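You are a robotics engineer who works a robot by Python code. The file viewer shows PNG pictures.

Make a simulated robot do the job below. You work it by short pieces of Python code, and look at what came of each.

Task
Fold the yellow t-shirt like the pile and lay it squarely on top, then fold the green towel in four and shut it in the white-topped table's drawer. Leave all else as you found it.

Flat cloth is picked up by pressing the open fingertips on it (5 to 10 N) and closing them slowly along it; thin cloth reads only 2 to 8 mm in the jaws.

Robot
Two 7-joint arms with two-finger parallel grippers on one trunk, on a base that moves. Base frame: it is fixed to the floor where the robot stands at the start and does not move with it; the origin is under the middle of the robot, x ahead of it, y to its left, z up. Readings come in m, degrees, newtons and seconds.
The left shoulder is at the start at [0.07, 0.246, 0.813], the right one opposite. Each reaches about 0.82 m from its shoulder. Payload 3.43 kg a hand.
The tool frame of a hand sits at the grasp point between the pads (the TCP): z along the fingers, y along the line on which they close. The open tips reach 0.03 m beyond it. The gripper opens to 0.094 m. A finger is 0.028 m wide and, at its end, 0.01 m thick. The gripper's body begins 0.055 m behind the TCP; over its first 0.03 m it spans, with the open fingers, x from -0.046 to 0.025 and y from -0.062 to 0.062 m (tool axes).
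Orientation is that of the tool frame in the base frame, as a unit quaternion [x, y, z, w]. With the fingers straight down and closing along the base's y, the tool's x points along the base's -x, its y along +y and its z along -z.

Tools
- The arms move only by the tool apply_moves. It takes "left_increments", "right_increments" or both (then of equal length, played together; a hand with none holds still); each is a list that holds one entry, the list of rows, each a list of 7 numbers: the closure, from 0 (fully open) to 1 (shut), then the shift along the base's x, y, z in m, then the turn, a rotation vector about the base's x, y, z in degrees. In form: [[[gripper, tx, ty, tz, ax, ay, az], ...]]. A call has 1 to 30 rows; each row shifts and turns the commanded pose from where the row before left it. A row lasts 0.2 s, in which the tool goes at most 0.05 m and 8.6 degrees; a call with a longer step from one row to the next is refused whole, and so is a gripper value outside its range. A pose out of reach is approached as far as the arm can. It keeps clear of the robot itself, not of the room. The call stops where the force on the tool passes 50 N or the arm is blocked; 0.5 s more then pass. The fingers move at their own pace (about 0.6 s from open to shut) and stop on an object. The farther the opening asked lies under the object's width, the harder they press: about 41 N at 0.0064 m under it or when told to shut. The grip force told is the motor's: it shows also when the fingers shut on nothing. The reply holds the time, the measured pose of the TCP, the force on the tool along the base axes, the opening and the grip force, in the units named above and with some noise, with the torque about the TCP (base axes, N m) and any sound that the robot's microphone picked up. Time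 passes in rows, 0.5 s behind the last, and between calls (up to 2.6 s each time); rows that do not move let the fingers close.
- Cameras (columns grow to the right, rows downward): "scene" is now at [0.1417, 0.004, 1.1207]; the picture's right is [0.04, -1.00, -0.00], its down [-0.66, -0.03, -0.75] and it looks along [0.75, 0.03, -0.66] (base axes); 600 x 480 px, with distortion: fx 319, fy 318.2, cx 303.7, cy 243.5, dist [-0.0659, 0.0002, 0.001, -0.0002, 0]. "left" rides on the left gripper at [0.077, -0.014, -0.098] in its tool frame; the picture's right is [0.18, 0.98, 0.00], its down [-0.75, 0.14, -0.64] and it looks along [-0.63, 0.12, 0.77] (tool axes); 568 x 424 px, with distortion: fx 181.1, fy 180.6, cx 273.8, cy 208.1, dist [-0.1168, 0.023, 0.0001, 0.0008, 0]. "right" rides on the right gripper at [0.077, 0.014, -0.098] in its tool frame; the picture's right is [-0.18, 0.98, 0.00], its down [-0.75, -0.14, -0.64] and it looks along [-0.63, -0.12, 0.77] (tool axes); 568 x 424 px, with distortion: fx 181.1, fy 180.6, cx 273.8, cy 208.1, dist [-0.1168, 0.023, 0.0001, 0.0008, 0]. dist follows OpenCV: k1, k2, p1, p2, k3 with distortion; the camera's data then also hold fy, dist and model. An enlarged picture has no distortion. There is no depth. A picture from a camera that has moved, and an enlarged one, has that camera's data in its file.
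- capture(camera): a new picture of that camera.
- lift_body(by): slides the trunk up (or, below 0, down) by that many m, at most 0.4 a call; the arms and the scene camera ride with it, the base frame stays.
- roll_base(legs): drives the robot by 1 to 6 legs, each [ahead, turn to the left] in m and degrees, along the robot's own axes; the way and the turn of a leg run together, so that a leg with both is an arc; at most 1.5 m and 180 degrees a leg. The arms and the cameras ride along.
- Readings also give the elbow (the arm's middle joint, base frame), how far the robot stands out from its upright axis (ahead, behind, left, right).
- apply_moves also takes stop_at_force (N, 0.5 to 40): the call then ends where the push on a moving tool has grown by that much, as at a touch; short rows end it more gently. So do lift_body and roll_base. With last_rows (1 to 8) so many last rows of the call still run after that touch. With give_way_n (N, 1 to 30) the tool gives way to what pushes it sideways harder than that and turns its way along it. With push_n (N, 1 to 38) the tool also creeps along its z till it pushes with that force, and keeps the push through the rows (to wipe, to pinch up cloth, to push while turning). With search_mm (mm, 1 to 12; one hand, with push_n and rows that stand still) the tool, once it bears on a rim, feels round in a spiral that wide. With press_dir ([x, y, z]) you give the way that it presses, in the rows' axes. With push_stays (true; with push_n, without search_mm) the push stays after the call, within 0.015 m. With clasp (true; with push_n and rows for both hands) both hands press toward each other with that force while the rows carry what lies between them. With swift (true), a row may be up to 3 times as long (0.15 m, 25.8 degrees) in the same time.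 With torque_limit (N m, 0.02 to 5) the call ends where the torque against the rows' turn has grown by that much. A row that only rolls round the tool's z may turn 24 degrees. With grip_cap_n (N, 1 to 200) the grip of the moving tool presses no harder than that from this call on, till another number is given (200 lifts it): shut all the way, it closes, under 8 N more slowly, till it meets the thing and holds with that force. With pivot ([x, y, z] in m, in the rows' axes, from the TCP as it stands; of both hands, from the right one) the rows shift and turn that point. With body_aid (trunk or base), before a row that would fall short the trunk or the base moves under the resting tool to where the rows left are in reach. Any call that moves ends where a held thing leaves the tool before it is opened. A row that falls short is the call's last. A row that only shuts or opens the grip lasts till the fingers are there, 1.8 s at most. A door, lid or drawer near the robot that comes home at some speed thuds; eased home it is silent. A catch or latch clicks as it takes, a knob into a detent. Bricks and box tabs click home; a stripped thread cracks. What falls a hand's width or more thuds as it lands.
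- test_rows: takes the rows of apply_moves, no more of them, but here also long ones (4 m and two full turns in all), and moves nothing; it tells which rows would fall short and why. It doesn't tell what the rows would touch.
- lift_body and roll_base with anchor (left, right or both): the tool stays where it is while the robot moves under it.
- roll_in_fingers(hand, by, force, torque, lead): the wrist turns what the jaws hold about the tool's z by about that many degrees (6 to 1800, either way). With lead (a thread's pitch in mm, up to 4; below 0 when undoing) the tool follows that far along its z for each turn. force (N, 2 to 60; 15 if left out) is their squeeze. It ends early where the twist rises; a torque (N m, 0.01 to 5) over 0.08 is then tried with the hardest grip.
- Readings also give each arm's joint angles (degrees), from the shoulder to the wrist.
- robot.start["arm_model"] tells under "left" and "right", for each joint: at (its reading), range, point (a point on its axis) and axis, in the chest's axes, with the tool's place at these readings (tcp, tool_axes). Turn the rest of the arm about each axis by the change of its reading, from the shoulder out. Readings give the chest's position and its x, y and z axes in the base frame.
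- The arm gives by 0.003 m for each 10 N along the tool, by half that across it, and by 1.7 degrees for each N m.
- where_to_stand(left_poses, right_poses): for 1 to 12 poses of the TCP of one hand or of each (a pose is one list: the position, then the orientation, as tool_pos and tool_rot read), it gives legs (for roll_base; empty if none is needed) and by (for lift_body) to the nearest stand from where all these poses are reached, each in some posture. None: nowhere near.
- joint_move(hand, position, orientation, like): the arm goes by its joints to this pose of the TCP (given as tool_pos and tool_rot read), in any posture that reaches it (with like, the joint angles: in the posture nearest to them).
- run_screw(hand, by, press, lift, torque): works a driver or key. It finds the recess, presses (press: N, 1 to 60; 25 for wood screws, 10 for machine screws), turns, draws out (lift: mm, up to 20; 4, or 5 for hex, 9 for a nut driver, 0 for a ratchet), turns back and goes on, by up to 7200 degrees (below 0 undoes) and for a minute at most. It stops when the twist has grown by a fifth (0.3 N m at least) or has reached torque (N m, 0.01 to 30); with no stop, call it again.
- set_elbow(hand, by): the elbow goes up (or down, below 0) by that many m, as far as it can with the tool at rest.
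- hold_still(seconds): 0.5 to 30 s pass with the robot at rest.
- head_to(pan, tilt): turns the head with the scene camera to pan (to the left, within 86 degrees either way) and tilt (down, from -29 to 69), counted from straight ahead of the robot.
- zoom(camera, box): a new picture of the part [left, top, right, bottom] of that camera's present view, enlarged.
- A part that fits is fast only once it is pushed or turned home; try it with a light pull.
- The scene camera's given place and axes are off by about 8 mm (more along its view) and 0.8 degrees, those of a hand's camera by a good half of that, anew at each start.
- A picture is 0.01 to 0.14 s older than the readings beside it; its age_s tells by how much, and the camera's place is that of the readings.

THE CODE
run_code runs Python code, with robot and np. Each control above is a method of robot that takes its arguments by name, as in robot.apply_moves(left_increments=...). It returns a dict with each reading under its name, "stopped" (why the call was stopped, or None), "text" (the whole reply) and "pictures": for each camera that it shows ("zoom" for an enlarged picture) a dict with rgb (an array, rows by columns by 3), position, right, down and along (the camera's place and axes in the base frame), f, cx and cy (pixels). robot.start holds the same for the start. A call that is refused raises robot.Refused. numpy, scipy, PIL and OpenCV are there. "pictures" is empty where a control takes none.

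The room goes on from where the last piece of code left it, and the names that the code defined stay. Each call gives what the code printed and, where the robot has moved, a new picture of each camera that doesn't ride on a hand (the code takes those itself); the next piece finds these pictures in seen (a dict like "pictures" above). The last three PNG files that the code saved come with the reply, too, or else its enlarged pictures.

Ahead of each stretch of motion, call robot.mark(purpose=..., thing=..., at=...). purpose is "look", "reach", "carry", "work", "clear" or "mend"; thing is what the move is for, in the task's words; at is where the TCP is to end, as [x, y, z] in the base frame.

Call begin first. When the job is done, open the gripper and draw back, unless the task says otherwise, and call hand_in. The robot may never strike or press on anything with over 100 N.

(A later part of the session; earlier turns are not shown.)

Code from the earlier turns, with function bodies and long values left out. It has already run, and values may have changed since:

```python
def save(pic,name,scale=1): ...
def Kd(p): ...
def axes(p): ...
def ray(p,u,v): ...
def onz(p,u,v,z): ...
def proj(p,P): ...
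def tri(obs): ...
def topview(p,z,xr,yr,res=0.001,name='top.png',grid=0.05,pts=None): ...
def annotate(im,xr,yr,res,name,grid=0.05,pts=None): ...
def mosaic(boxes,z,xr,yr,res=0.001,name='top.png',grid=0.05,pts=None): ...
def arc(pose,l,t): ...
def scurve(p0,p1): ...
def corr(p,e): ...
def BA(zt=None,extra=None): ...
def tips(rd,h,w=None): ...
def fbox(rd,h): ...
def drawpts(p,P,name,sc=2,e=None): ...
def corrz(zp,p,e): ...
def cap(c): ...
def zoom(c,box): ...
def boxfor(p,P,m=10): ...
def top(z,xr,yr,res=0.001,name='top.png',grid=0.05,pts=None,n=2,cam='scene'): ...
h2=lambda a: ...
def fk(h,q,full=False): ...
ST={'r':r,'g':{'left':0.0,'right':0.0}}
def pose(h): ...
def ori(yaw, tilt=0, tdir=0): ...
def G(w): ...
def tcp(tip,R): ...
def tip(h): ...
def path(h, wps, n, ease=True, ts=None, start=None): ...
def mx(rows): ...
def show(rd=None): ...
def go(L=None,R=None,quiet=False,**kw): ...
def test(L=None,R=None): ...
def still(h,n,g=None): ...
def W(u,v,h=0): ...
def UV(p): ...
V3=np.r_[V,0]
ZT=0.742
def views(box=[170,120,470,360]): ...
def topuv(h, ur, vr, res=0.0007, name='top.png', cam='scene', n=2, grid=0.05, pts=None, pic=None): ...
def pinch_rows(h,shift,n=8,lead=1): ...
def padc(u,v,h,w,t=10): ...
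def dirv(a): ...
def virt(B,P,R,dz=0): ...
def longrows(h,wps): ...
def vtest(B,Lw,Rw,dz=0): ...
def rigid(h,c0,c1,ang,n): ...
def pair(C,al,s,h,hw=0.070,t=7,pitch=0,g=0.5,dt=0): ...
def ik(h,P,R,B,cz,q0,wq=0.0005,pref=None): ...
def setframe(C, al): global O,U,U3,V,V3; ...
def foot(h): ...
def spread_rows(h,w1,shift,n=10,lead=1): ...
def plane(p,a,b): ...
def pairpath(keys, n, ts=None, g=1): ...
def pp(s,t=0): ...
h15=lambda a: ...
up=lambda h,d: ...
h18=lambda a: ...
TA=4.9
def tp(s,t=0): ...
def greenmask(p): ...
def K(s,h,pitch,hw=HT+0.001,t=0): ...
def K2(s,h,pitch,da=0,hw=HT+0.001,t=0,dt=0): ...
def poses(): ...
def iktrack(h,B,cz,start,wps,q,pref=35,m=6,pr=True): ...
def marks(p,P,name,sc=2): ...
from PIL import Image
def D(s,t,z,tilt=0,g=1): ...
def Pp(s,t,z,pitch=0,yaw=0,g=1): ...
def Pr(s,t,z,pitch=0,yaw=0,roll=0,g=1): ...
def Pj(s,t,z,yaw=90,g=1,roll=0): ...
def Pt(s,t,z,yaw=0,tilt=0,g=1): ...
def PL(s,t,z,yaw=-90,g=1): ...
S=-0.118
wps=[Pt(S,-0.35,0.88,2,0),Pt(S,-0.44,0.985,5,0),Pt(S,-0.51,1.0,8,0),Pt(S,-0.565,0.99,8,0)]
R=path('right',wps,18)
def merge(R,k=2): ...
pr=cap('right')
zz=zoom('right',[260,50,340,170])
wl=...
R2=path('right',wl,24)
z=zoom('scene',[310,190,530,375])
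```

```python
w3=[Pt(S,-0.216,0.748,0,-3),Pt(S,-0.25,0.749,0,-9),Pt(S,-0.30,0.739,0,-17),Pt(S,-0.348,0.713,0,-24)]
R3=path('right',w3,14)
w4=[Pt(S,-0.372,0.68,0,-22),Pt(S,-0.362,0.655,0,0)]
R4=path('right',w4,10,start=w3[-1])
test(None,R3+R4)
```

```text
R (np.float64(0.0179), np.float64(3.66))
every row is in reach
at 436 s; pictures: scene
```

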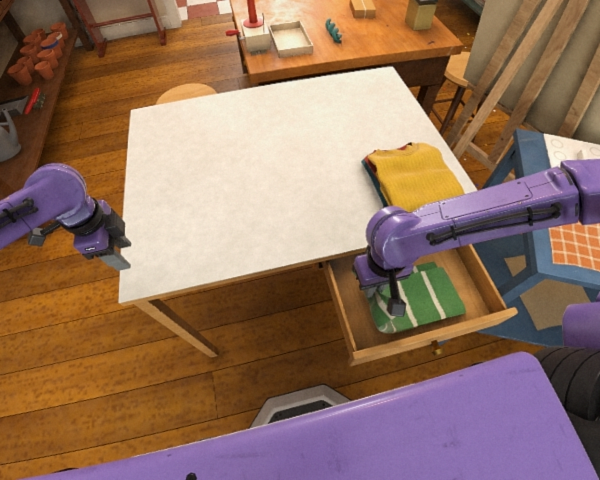

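```python
robot.mark(purpose='work',thing='green towel',at=[float(x) for x in tcp(w3[-1][0],w3[-1][1])])
go(R=R3)
z=zoom('scene',[350,235,490,355]); save(z,'z.png',1.6)
pr=cap('right'); zz=zoom('right',[110,20,400,240]); save(zz,'z2.png',1.8)
topuv(0.645-ZT,(-0.25,0.03),(-0.55,-0.12),0.0005,name='top2.png',cam='right')
```

```text
t 438.8 stopped: None
left tip [0.6996 0.5799 0.8245] F [-0.3, 0.0, 0.2] w 0.0432 gf 0.0 q [93.8, 56.7, 72.0, 98.0, -64.9, -88.4, -22.8] elb [0.403, 0.744, 1.137]
right tip [ 0.574  -0.0518  0.7127] F [1.0, -0.9, 1.0] w 0.0106 gf 36.2 q [102.5, 54.0, 33.1, 124.3, -96.5, -84.9, 104.9] elb [0.485, -0.197, 1.149]
base [0.1912, 0.252, 5.0] chest z 1.1364
>> right joints allow a turn about the tool's z of: [70.0, -270.0]
>> stops so far: 1
at 439 s; pictures: scene, z.png, z2.png, top2.png
```

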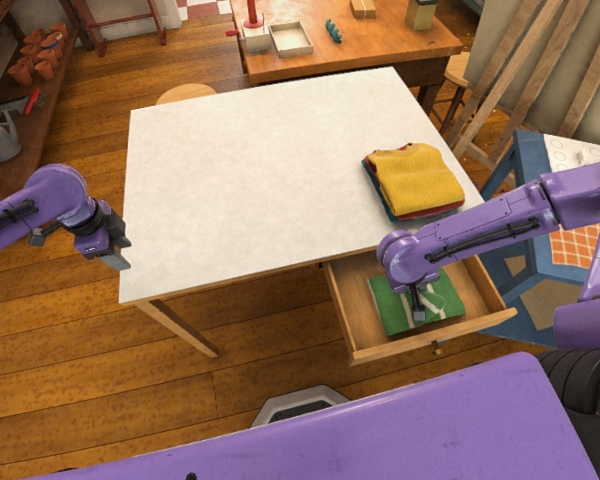

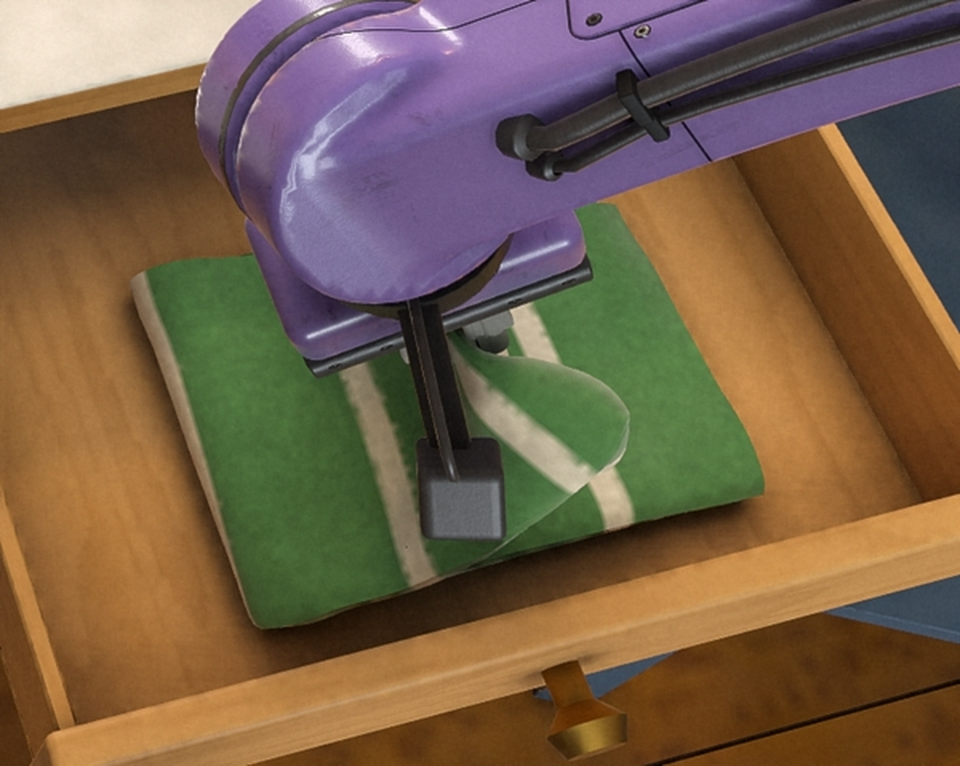

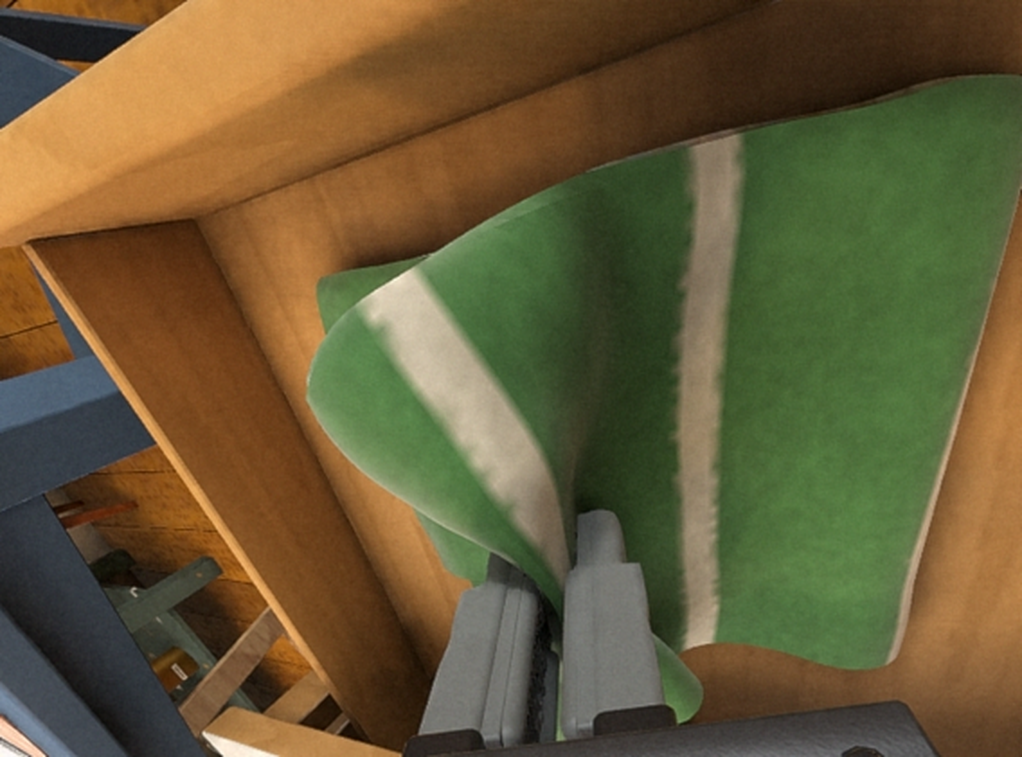

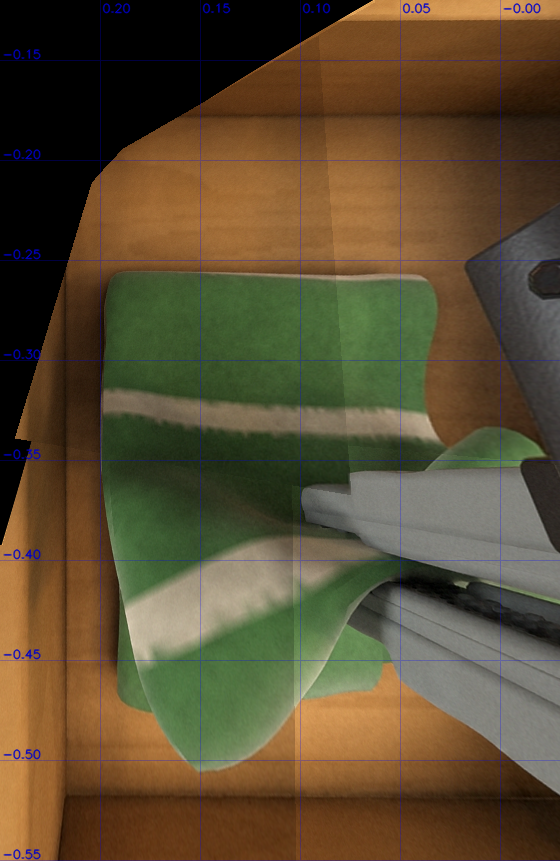

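```python
z=zoom('scene',[405,270,460,325]); save(z,'z.png',1.6)
zz=zoom('right',[180,90,320,230]); save(zz,'z2.png',1.8)
pr=cap('right')
print(UV(pr['position']),pr['position'][2]); print(UV(z['position']),z['position'][2])
w4=[Pt(S,-0.366,0.695,0,-38),Pt(S,-0.368,0.672,0,-30),Pt(S,-0.357,0.659,0,0)]
R4=path('right',w4,12)
test(None,R4)
```

```text
[-0.1934 -0.2775] 0.8231976247084317
[-0.3281 -0.0348] 1.4076306530609288
R (np.float64(0.017), np.float64(5.52))
every row is in reach
at 439 s; pictures: scene, z.png, z2.png
```

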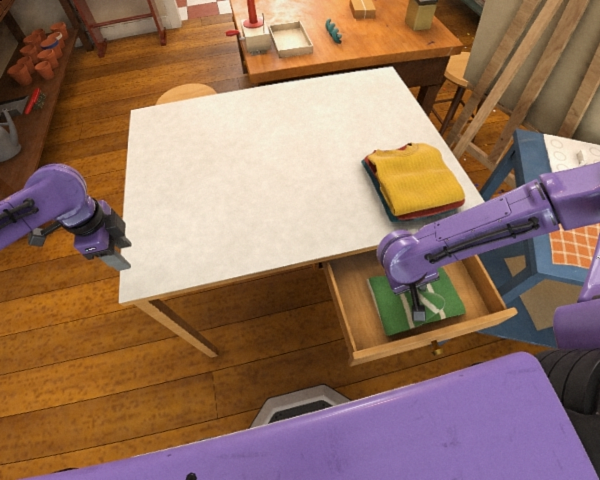

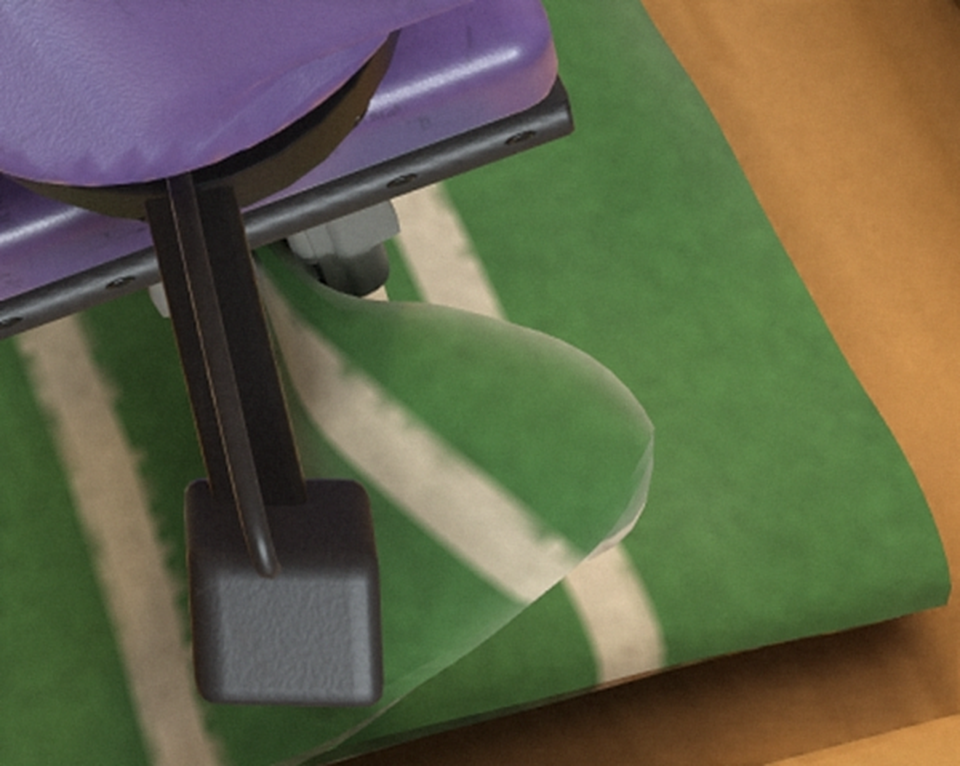

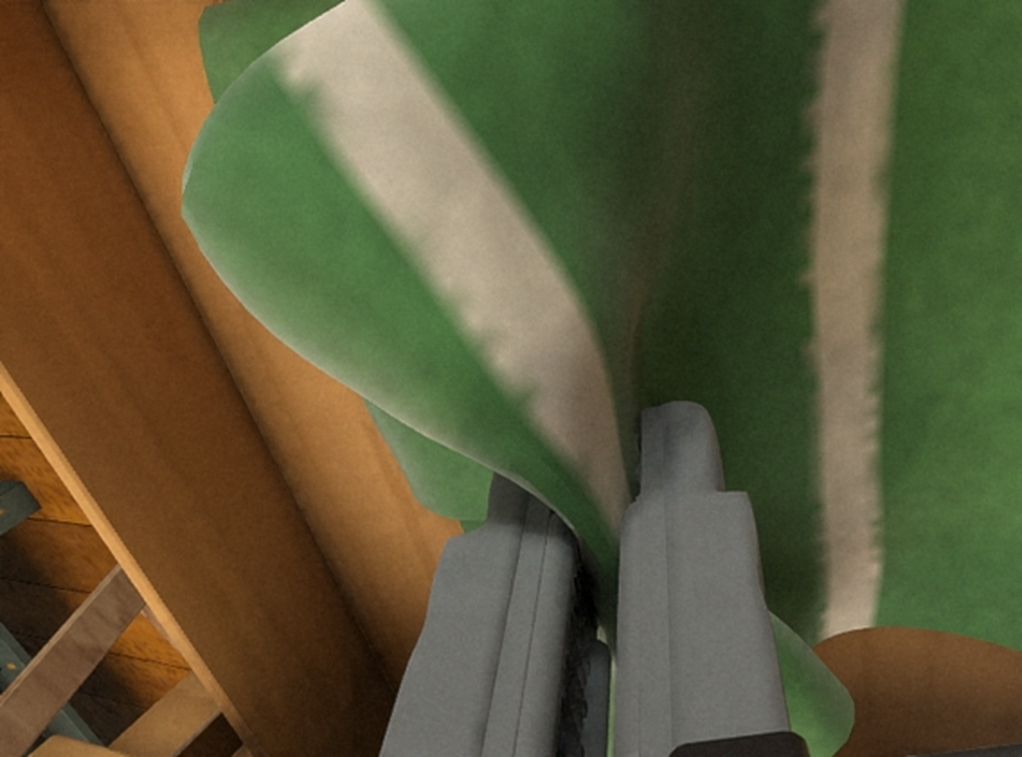

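```python
w4=[Pt(S,-0.366,0.70,0,-42),Pt(S,-0.372,0.676,0,-45),Pt(S,-0.366,0.664,0,-30),Pt(S,-0.357,0.661,0,0)]
R4=path('right',w4,16)
test(None,R4)
```

```text
R (np.float64(0.0248), np.float64(5.01))
every row is in reach
at 439 s; pictures: scene
```

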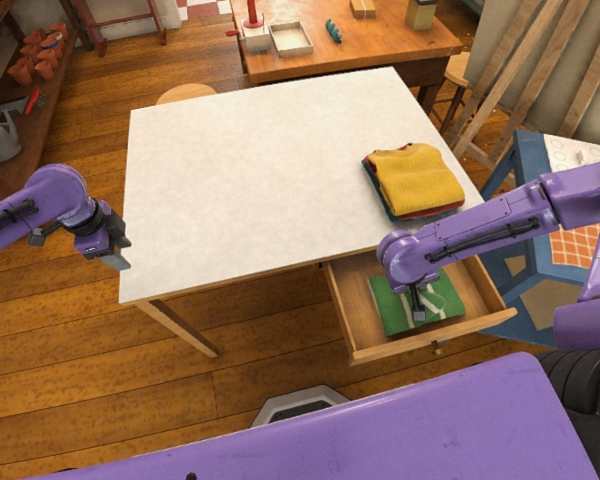

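```python
robot.mark(purpose='work',thing='green towel',at=[float(x) for x in tcp(w4[-1][0],w4[-1][1])])
R4=path('right',w4[:2],7)
go(R=R4)
z=zoom('scene',[385,255,470,335]); save(z,'z.png',1.6)
zz=zoom('right',[110,20,400,240]); save(zz,'z2.png',1.8)
```

```text
t 441.1 stopped: None
left tip [0.6995 0.5799 0.8245] F [0.0, 0.1, 0.6] w 0.0432 gf 0.0 q [93.1, 56.9, 73.0, 98.0, -65.0, -89.0, -22.5] elb [0.402, 0.744, 1.134]
right tip [ 0.5755 -0.0757  0.6765] F [1.0, -1.5, 1.9] w 0.0104 gf 35.6 q [91.6, 32.8, 30.3, 111.0, -88.4, -97.0, 121.6] elb [0.546, -0.11, 1.114]
base [0.1912, 0.252, 5.0] chest z 1.1357
>> right joints allow a turn about the tool's z of: [50.0, -290.0]
>> stops so far: 1
at 441 s; pictures: scene, z.png, z2.png
```

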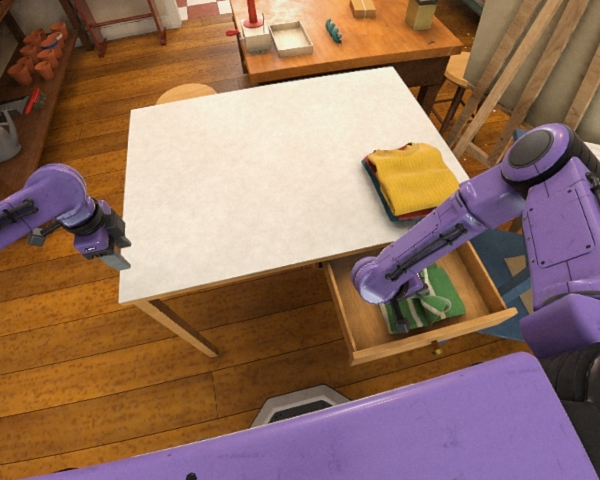

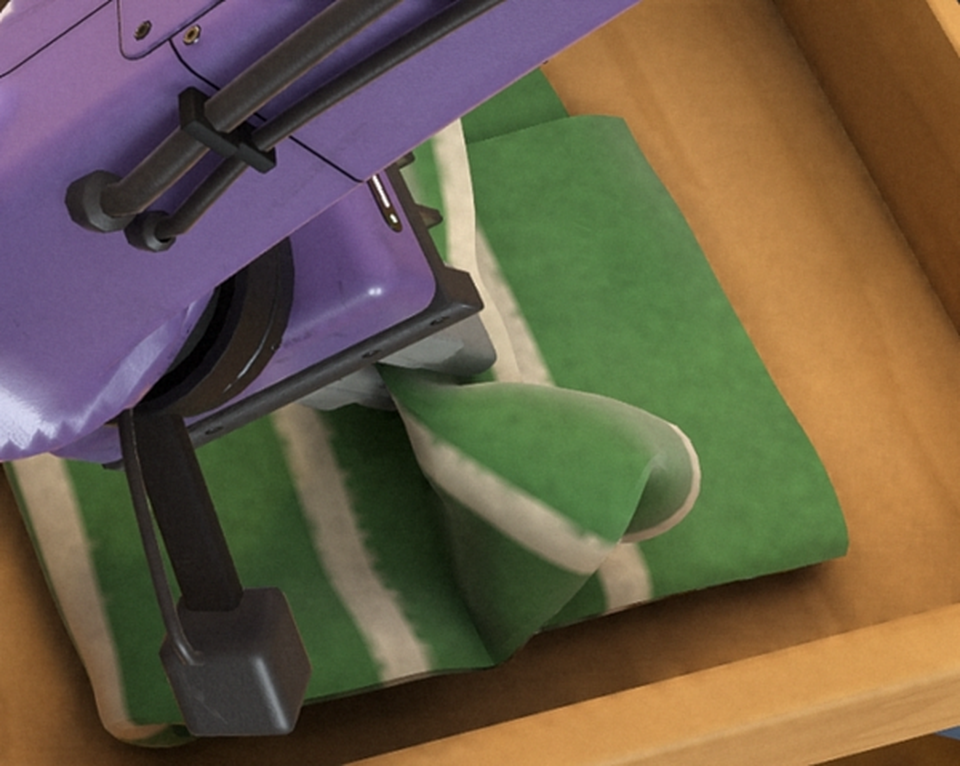

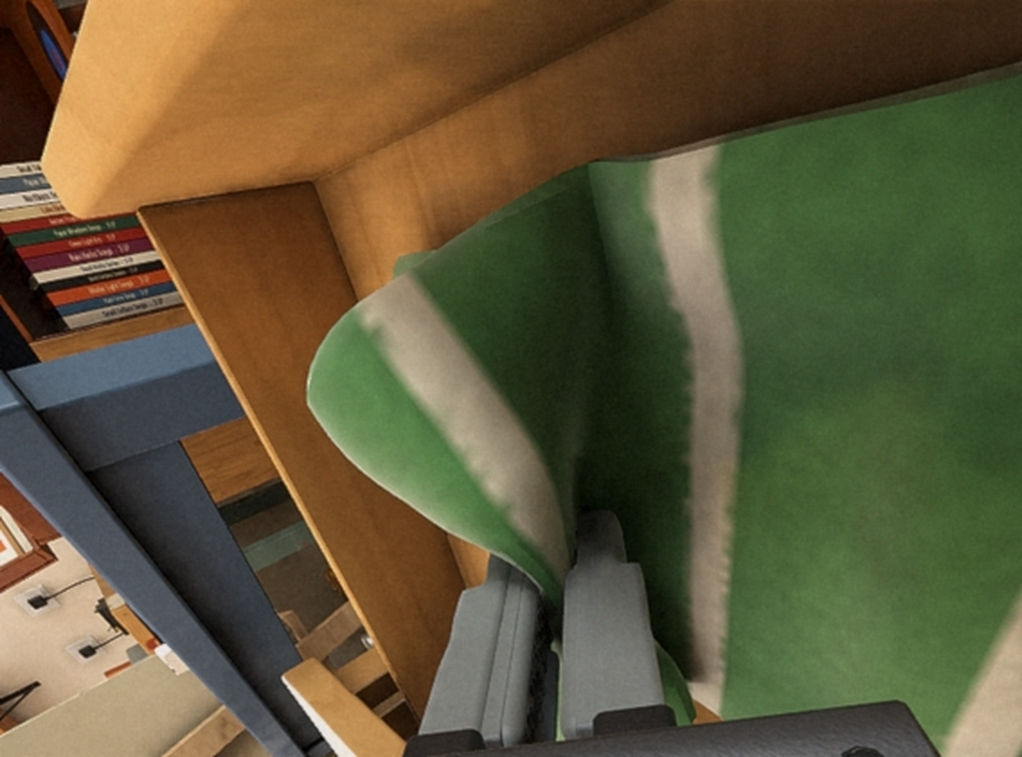

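```python
w5=[Pt(S,-0.371,0.664,0,-37),Pt(S,-0.364,0.658,0,-18),Pt(S,-0.356,0.655,0,0)]
R5=path('right',w5,11)
test(None,R5)
go(R=R5)
z=zoom('scene',[385,255,470,335]); save(z,'z.png',1.6)
zz=zoom('right',[110,20,400,240]); save(zz,'z2.png',1.8)
topuv(0.648-ZT,(-0.25,0.03),(-0.55,-0.12),0.0005,name='top2.png',cam='right')
```

```text
R (np.float64(0.005), np.float64(5.13))
every row is in reach
t 443.7 stopped: None
left tip [0.6993 0.5799 0.8247] F [-0.4, 0.2, 0.1] w 0.0432 gf 0.1 q [93.1, 56.9, 73.0, 98.0, -65.0, -89.0, -22.6] elb [0.402, 0.744, 1.134]
right tip [ 0.5765 -0.0608  0.6563] F [0.5, -1.7, 5.1] w 0.0103 gf 35.2 q [96.0, 70.3, 35.1, 115.6, -101.8, -53.2, 69.0] elb [0.42, -0.244, 1.121]
base [0.1912, 0.252, 5.0] chest z 1.1362
>> right joints allow a turn about the tool's z of: [100.0, -240.0]
>> stops so far: 1
at 444 s; pictures: scene, z.png, z2.png, top2.png
```

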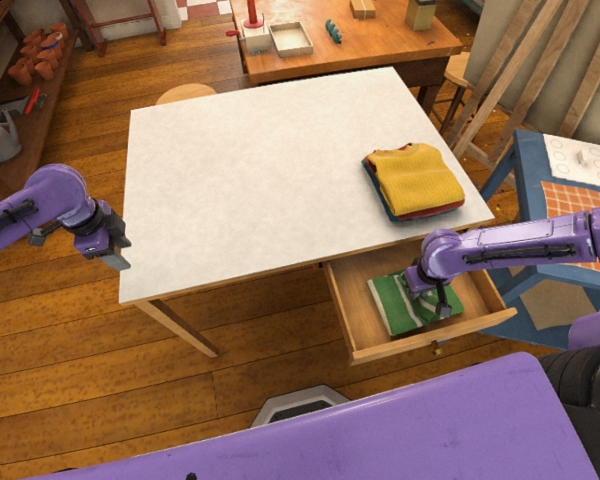

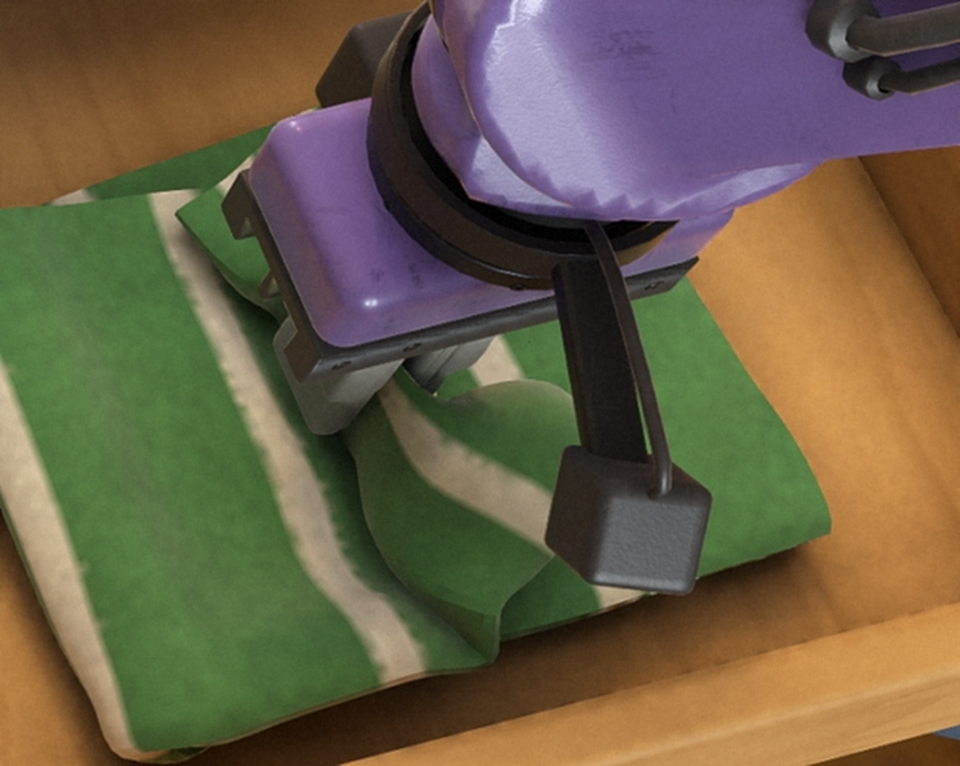

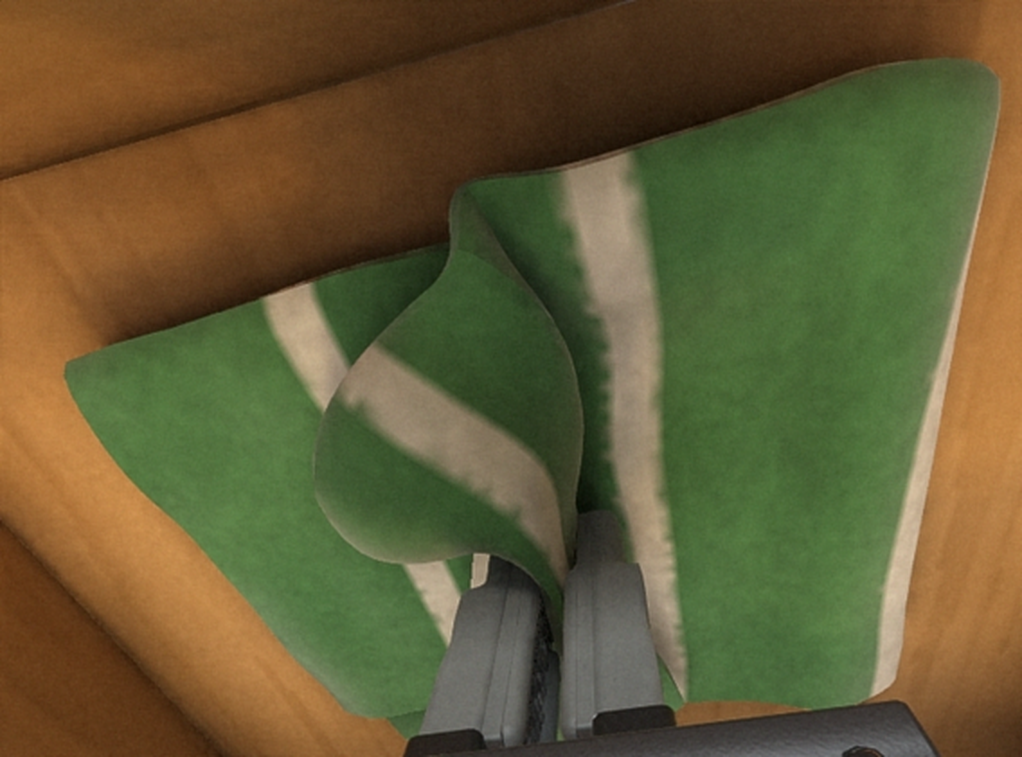

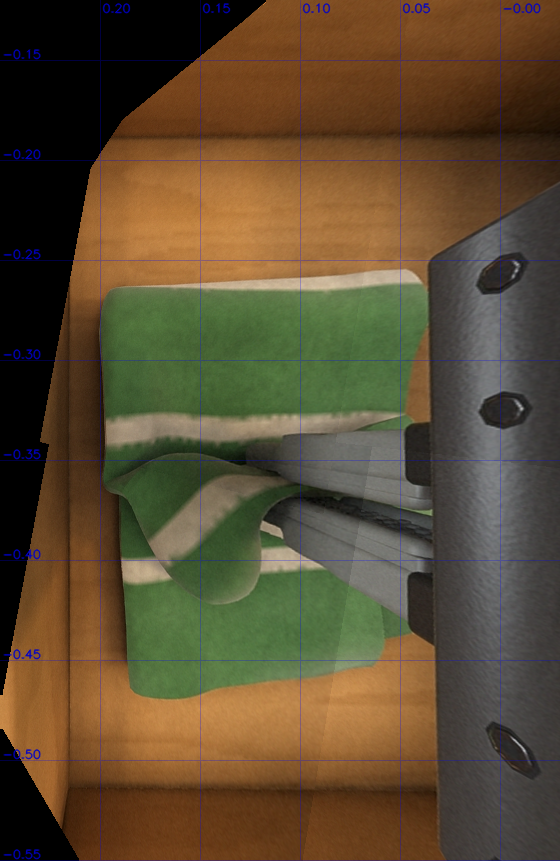

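```python
print(ST['r']['text'][:1500])
w0=ST['r']['right_gripper_width'] if 'right_gripper_width' in ST['r'] else None
print([k for k in ST['r'].keys()])
```

```text
time: 443.7
left_tool_pos: [0.6992, 0.5799, 0.8547]
left_tool_rot: [0.676, 0.737, 0.002, 0.001]
left_wrist_force: [-0.4, 0.2, 0.1]
left_wrist_torque: [-0.05, -0.07, -0.01]
left_grip_width: 0.0432
left_grip_force: 0.1
left_joint angles: [93.1, 56.9, 73.0, 98.0, -65.0, -89.0, -22.6]
left_elbow: [0.402, 0.744, 1.134]
right_tool_pos: [0.5765, -0.0606, 0.6863]
right_tool_rot: [-0.045, 0.999, -0.004, 0.0]
right_wrist_force: [0.5, -1.7, 5.1]
right_wrist_torque: [-0.34, 0.01, 0.01]
right_grip_width: 0.0103
right_grip_force: 35.2
right_joint angles: [96.0, 70.3, 35.1, 115.6, -101.8, -53.2, 69.0]
right_elbow: [0.42, -0.244, 1.121]
right joints allow a turn about the tool's z of: [100.0, -240.0]
trunk travel left (down, up): [-0.713, 0.127]
robot x, y, heading: [0.1912, 0.252, 5.0]
stands out: [0.59, 0.27, 0.55, 0.59]
chest position: [0.2099, 0.2528, 1.1362]
chest axes: [[0.9962, 0.0854, -0.0163], [-0.0854, 0.9963, -0.0001], [0.0162, 0.0015, 0.9999]]
head pan, tilt: [-13.9, 60.0]
stops so far: 1
['stopped', 'text', 'time', 'left_tool_pos', 'left_tool_rot', 'left_wrist_force', 'left_wrist_torque', 'left_grip_width', 'left_grip_force', 'left_joint angles', 'left_elbow', 'right_tool_pos', 'right_tool_rot', 'right_wrist_force', 'right_wrist_torque', 'right_grip_width', 'right_grip_force', 'right_joint angles', 'right_elbow', "right joints allow a turn about the tool's z of", 'trunk travel left (down, up)', 'robot x, y, heading', 'stands out', 'chest position', 'chest axes', 'head pan, tilt', 'stops so far', 'pictures']
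at 444 s; pictures: none, as the robot has not moved
```

```python
w0=0.0103; w1=0.045
ST['g']['right']=G(w0+0.001)
rows=spread_rows('right',w1,-V3*(w1-w0)/2,n=6,lead=1)
robot.mark(purpose='work',thing='green towel',at=[float(x) for x in pose('right')[0]-V3*0.039])
go(R=rows,push_n=7)
print(ST['r']['right_wrist_torque'],UV(tip('right')))
z=zoom('scene',[385,255,470,335]); save(z,'z.png',1.6)
zz=zoom('right',[110,20,400,240]); save(zz,'z2.png',1.8)
```

```text
t 445.5 stopped: None
left tip [0.6997 0.5801 0.8244] F [-0.3, 0.5, 0.1] w 0.0432 gf 0.0 q [93.1, 56.9, 73.0, 98.0, -65.0, -89.0, -22.6] elb [0.402, 0.744, 1.134]
right tip [ 0.577  -0.0772  0.6486] F [0.2, 0.3, 2.0] w 0.0448 gf 0.1 q [95.8, 71.6, 34.3, 113.2, -100.5, -50.9, 64.5] elb [0.414, -0.248, 1.12]
base [0.1912, 0.252, 5.0] chest z 1.1362
>> right joints allow a turn about the tool's z of: [110.0, -310.0]
>> stops so far: 1
[0.0, 0.0, -0.01] [-0.1173 -0.3735]
at 445 s; pictures: scene, z.png, z2.png
```

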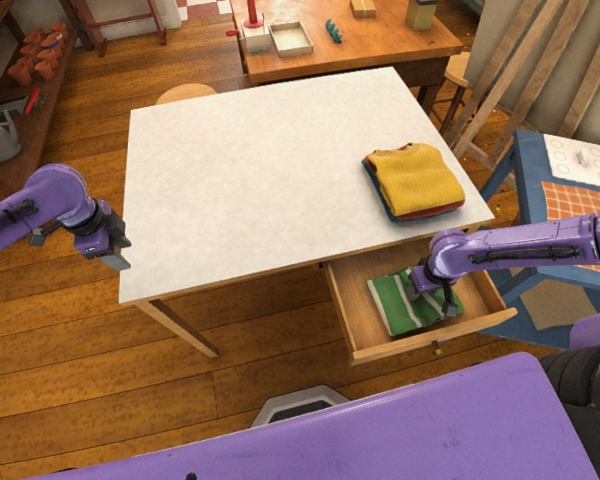

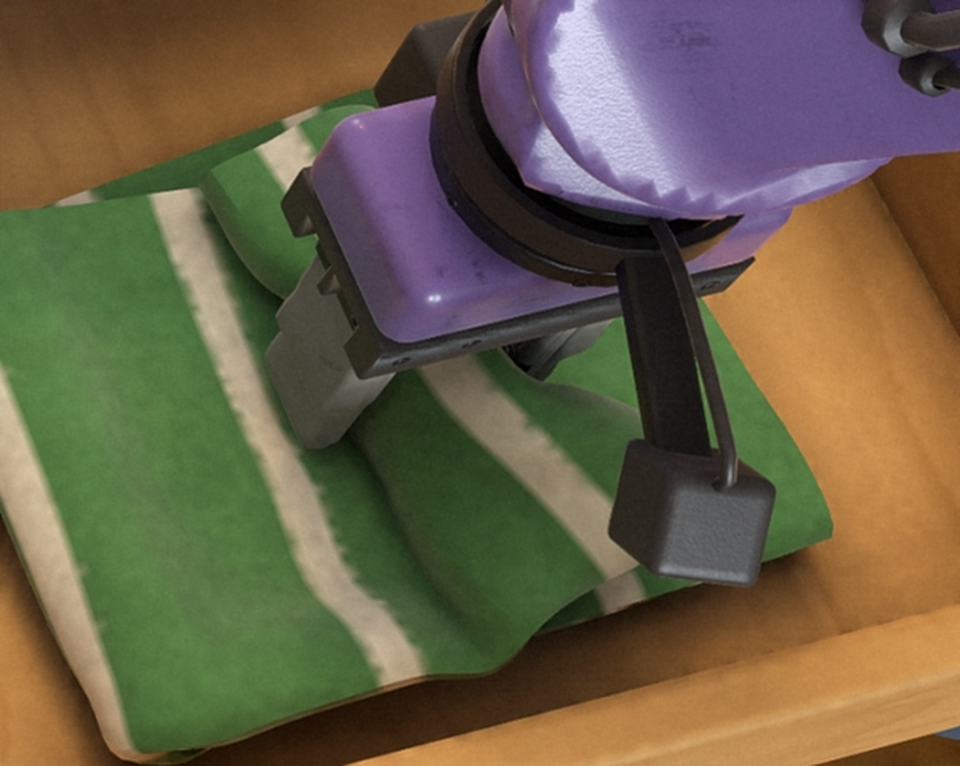

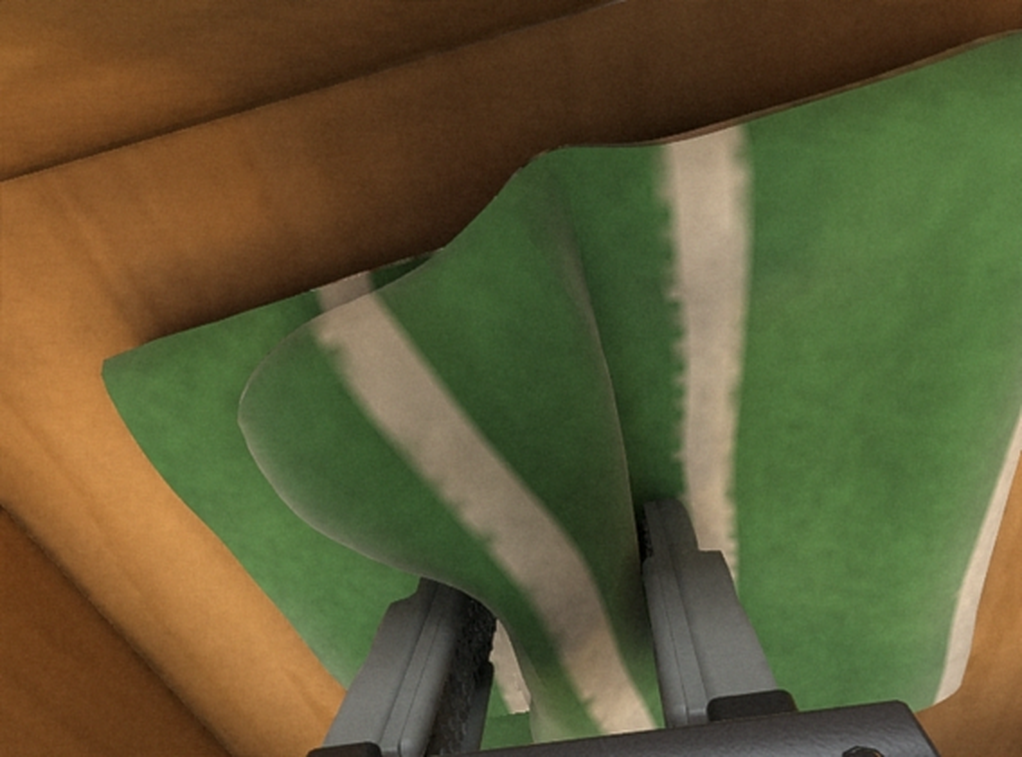

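```python
print(ST['r']['text'][-400:])
zz=zoom('right',[215,160,315,250]); 
im=zz['rgb'].astype(float); im=(255*(im/255)**0.6).astype(np.uint8); Image.fromarray(im).resize((int(im.shape[1]*1.8),int(im.shape[0]*1.8))).save('z2.png')
z=zoom('scene',[415,275,455,310]); im=z['rgb'].astype(float); im=(255*(im/255)**0.7).astype(np.uint8); Image.fromarray(im).resize((int(im.shape[1]*1.5),int(im.shape[0]*1.5))).save('z.png')
topuv(0.645-ZT,(-0.25,0.03),(-0.55,-0.2),0.0004,name='top2.png',cam='right')
```

```text
t_elbow: [0.414, -0.248, 1.12]
right joints allow a turn about the tool's z of: [110.0, -310.0]
trunk travel left (down, up): [-0.713, 0.127]
robot x, y, heading: [0.1912, 0.252, 5.0]
stands out: [0.59, 0.27, 0.55, 0.59]
chest position: [0.2105, 0.253, 1.1362]
chest axes: [[0.9962, 0.0855, -0.0169], [-0.0855, 0.9963, -0.0003], [0.0168, 0.0018, 0.9999]]
head pan, tilt: [-13.9, 60.0]
stops so far: 1
at 445 s; pictures: z2.png, z.png, top2.png
```

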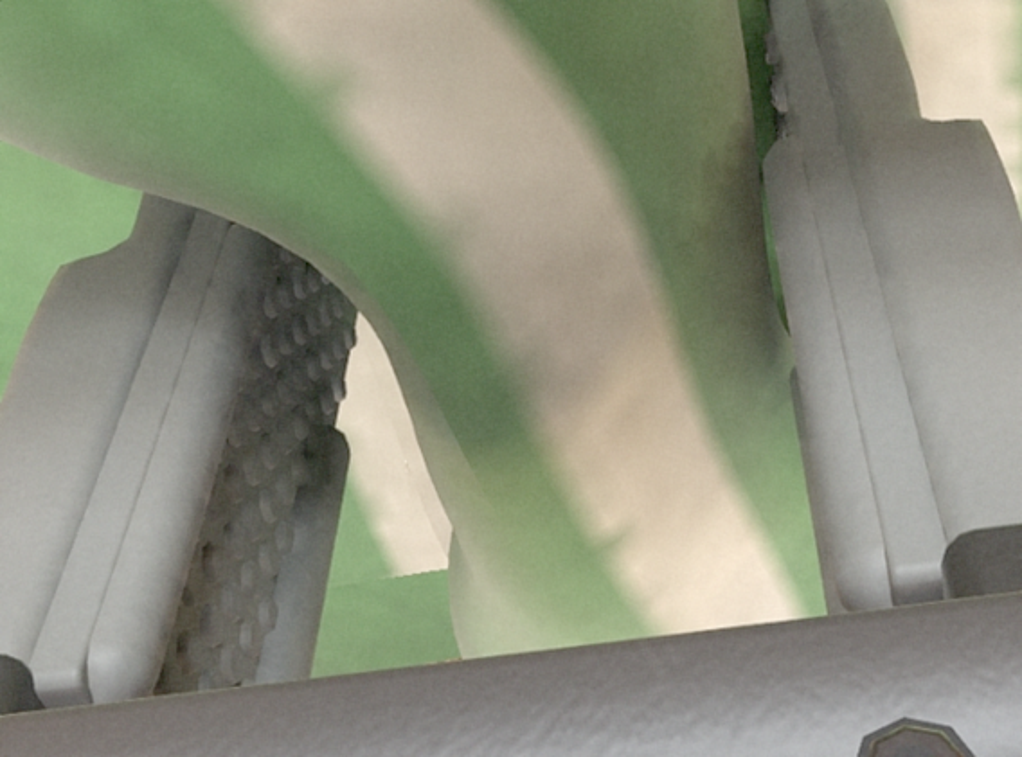

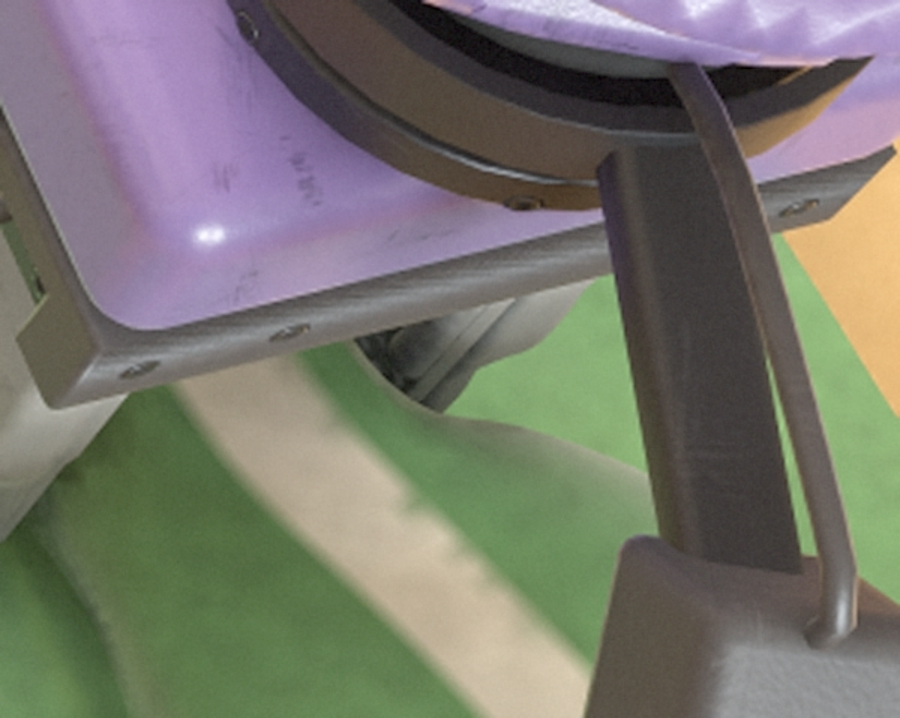

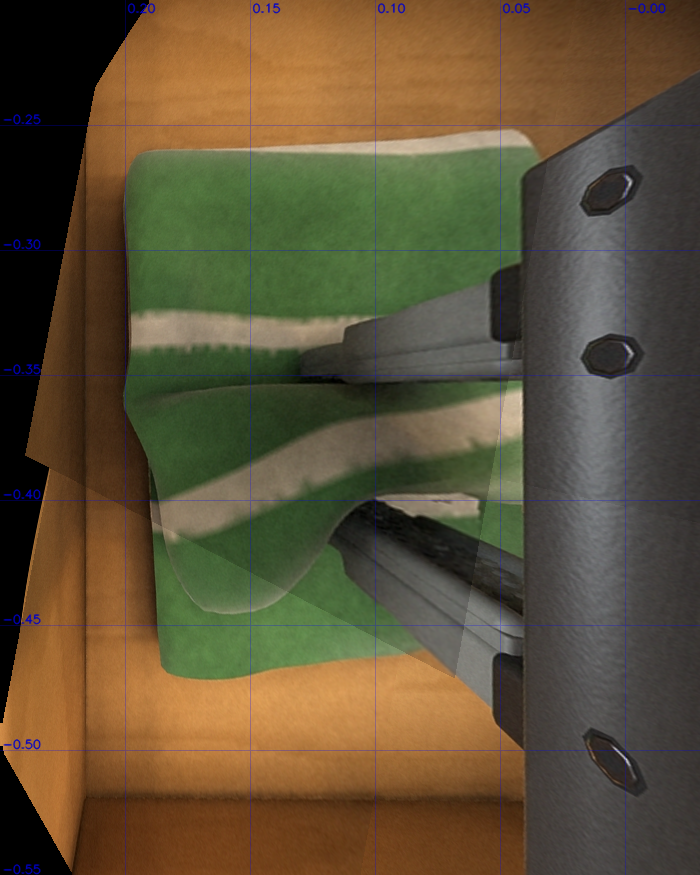

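```python
w0=0.0448; w1=0.068
rows=still('right',4)+spread_rows('right',w1,-V3*(w1-w0)/2,n=5,lead=1)
go(R=rows,push_n=8)
print(ST['r']['right_wrist_torque'],UV(tip('right')))
z=zoom('scene',[385,255,470,335]); save(z,'z.png',1.6)
zz=zoom('right',[110,60,380,260]); save(zz,'z2.png',1.8)
```

```text
t 447.6 stopped: None
left tip [0.6992 0.5803 0.8246] F [-0.2, 0.2, -0.2] w 0.0432 gf 0.1 q [93.1, 56.9, 73.0, 98.0, -65.1, -89.0, -22.6] elb [0.402, 0.744, 1.134]
right tip [ 0.578  -0.0872  0.6437] F [0.0, 2.0, 6.7] w 0.0682 gf 0.5 q [95.5, 72.1, 33.9, 111.5, -99.6, -49.3, 61.7] elb [0.412, -0.249, 1.119]
base [0.1912, 0.252, 5.0] chest z 1.1362
>> right joints allow a turn about the tool's z of: [110.0, -230.0]
>> stops so far: 1
[0.27, 0.08, 0.02] [-0.1172 -0.3836]
at 448 s; pictures: scene, z.png, z2.png
```

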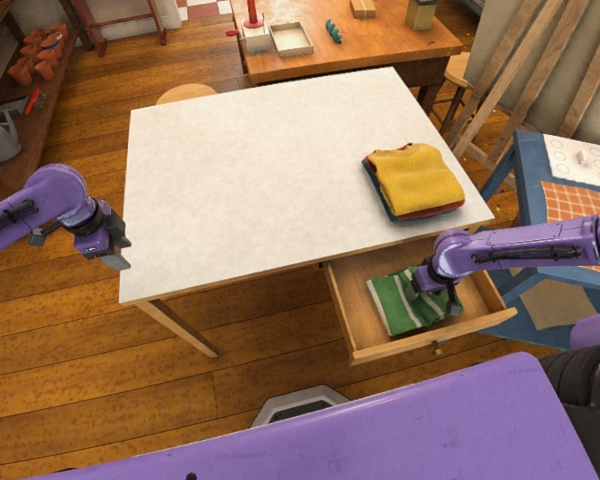

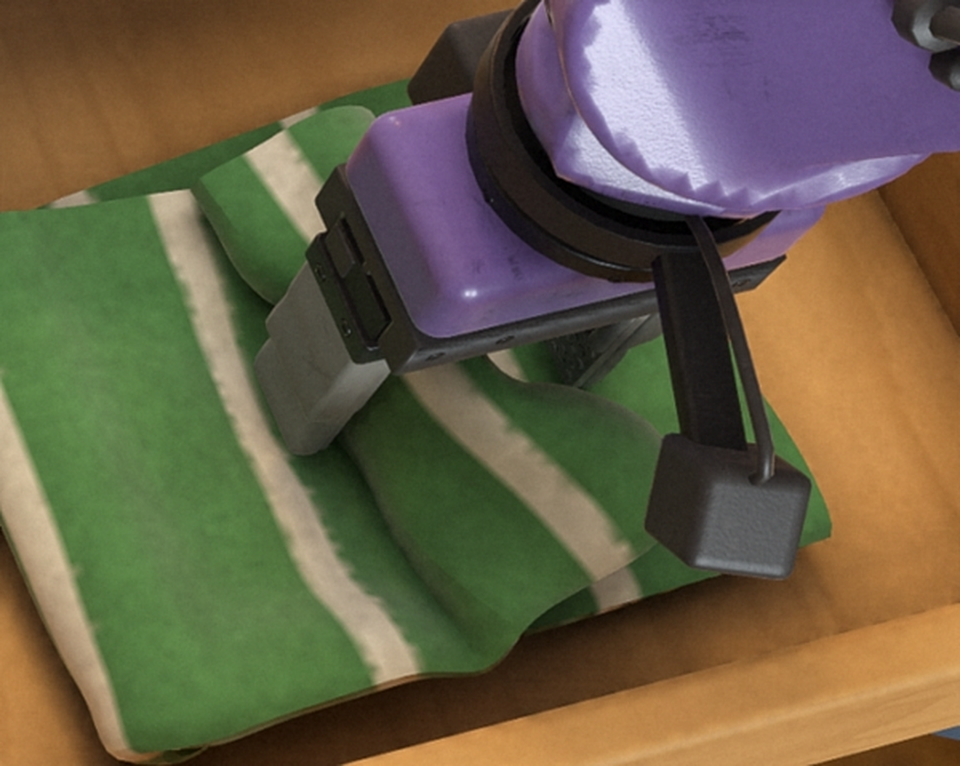

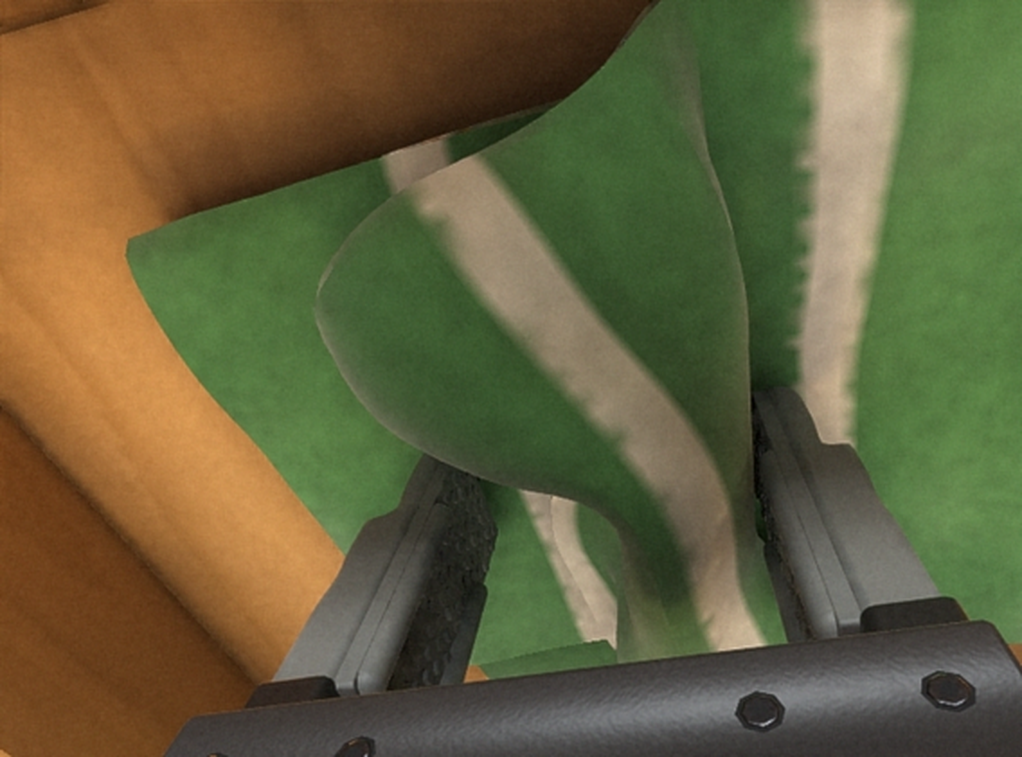

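```python
t0=tip('right'); R0=pose('right')[1]
tl=UV(t0)[1]+0.0682/2
def Pw(w,z,s=S): return (np.r_[tp(s,tl-w/2),z],ori(TA,0,TA+90),G(w))
wp=[Pw(0.066,0.657),Pw(0.045,0.661),Pw(0.031,0.659),Pw(0.030,0.645)]
R=path('right',wp,11,ts=np.array([2,4,6.5,11.]),ease=False)
robot.mark(purpose='mend',thing='green towel',at=[float(x) for x in tcp(wp[-1][0],wp[-1][1])])
go(R=R)
print(ST['r']['right_wrist_torque'],UV(tip('right')))
z=zoom('scene',[385,255,470,335]); save(z,'z.png',1.6)
zz=zoom('right',[110,60,380,260]); save(zz,'z2.png',1.8)
```

```text
t 450.1 stopped: None
left tip [0.6993 0.5802 0.8247] F [-0.4, 0.5, -0.1] w 0.0432 gf 0.1 q [93.1, 56.9, 73.0, 98.0, -65.1, -89.0, -22.6] elb [0.402, 0.744, 1.135]
right tip [ 0.5757 -0.0701  0.6453] F [-0.2, -0.6, 7.2] w 0.0292 gf 0.0 q [95.5, 69.8, 33.5, 113.5, -102.8, -49.8, 67.4] elb [0.422, -0.243, 1.12]
base [0.1912, 0.252, 5.0] chest z 1.1363
>> right joints allow a turn about the tool's z of: [100.0, -240.0]
>> stops so far: 1
[-0.02, 0.08, 0.0] [-0.118  -0.3663]
at 450 s; pictures: scene, z.png, z2.png
```

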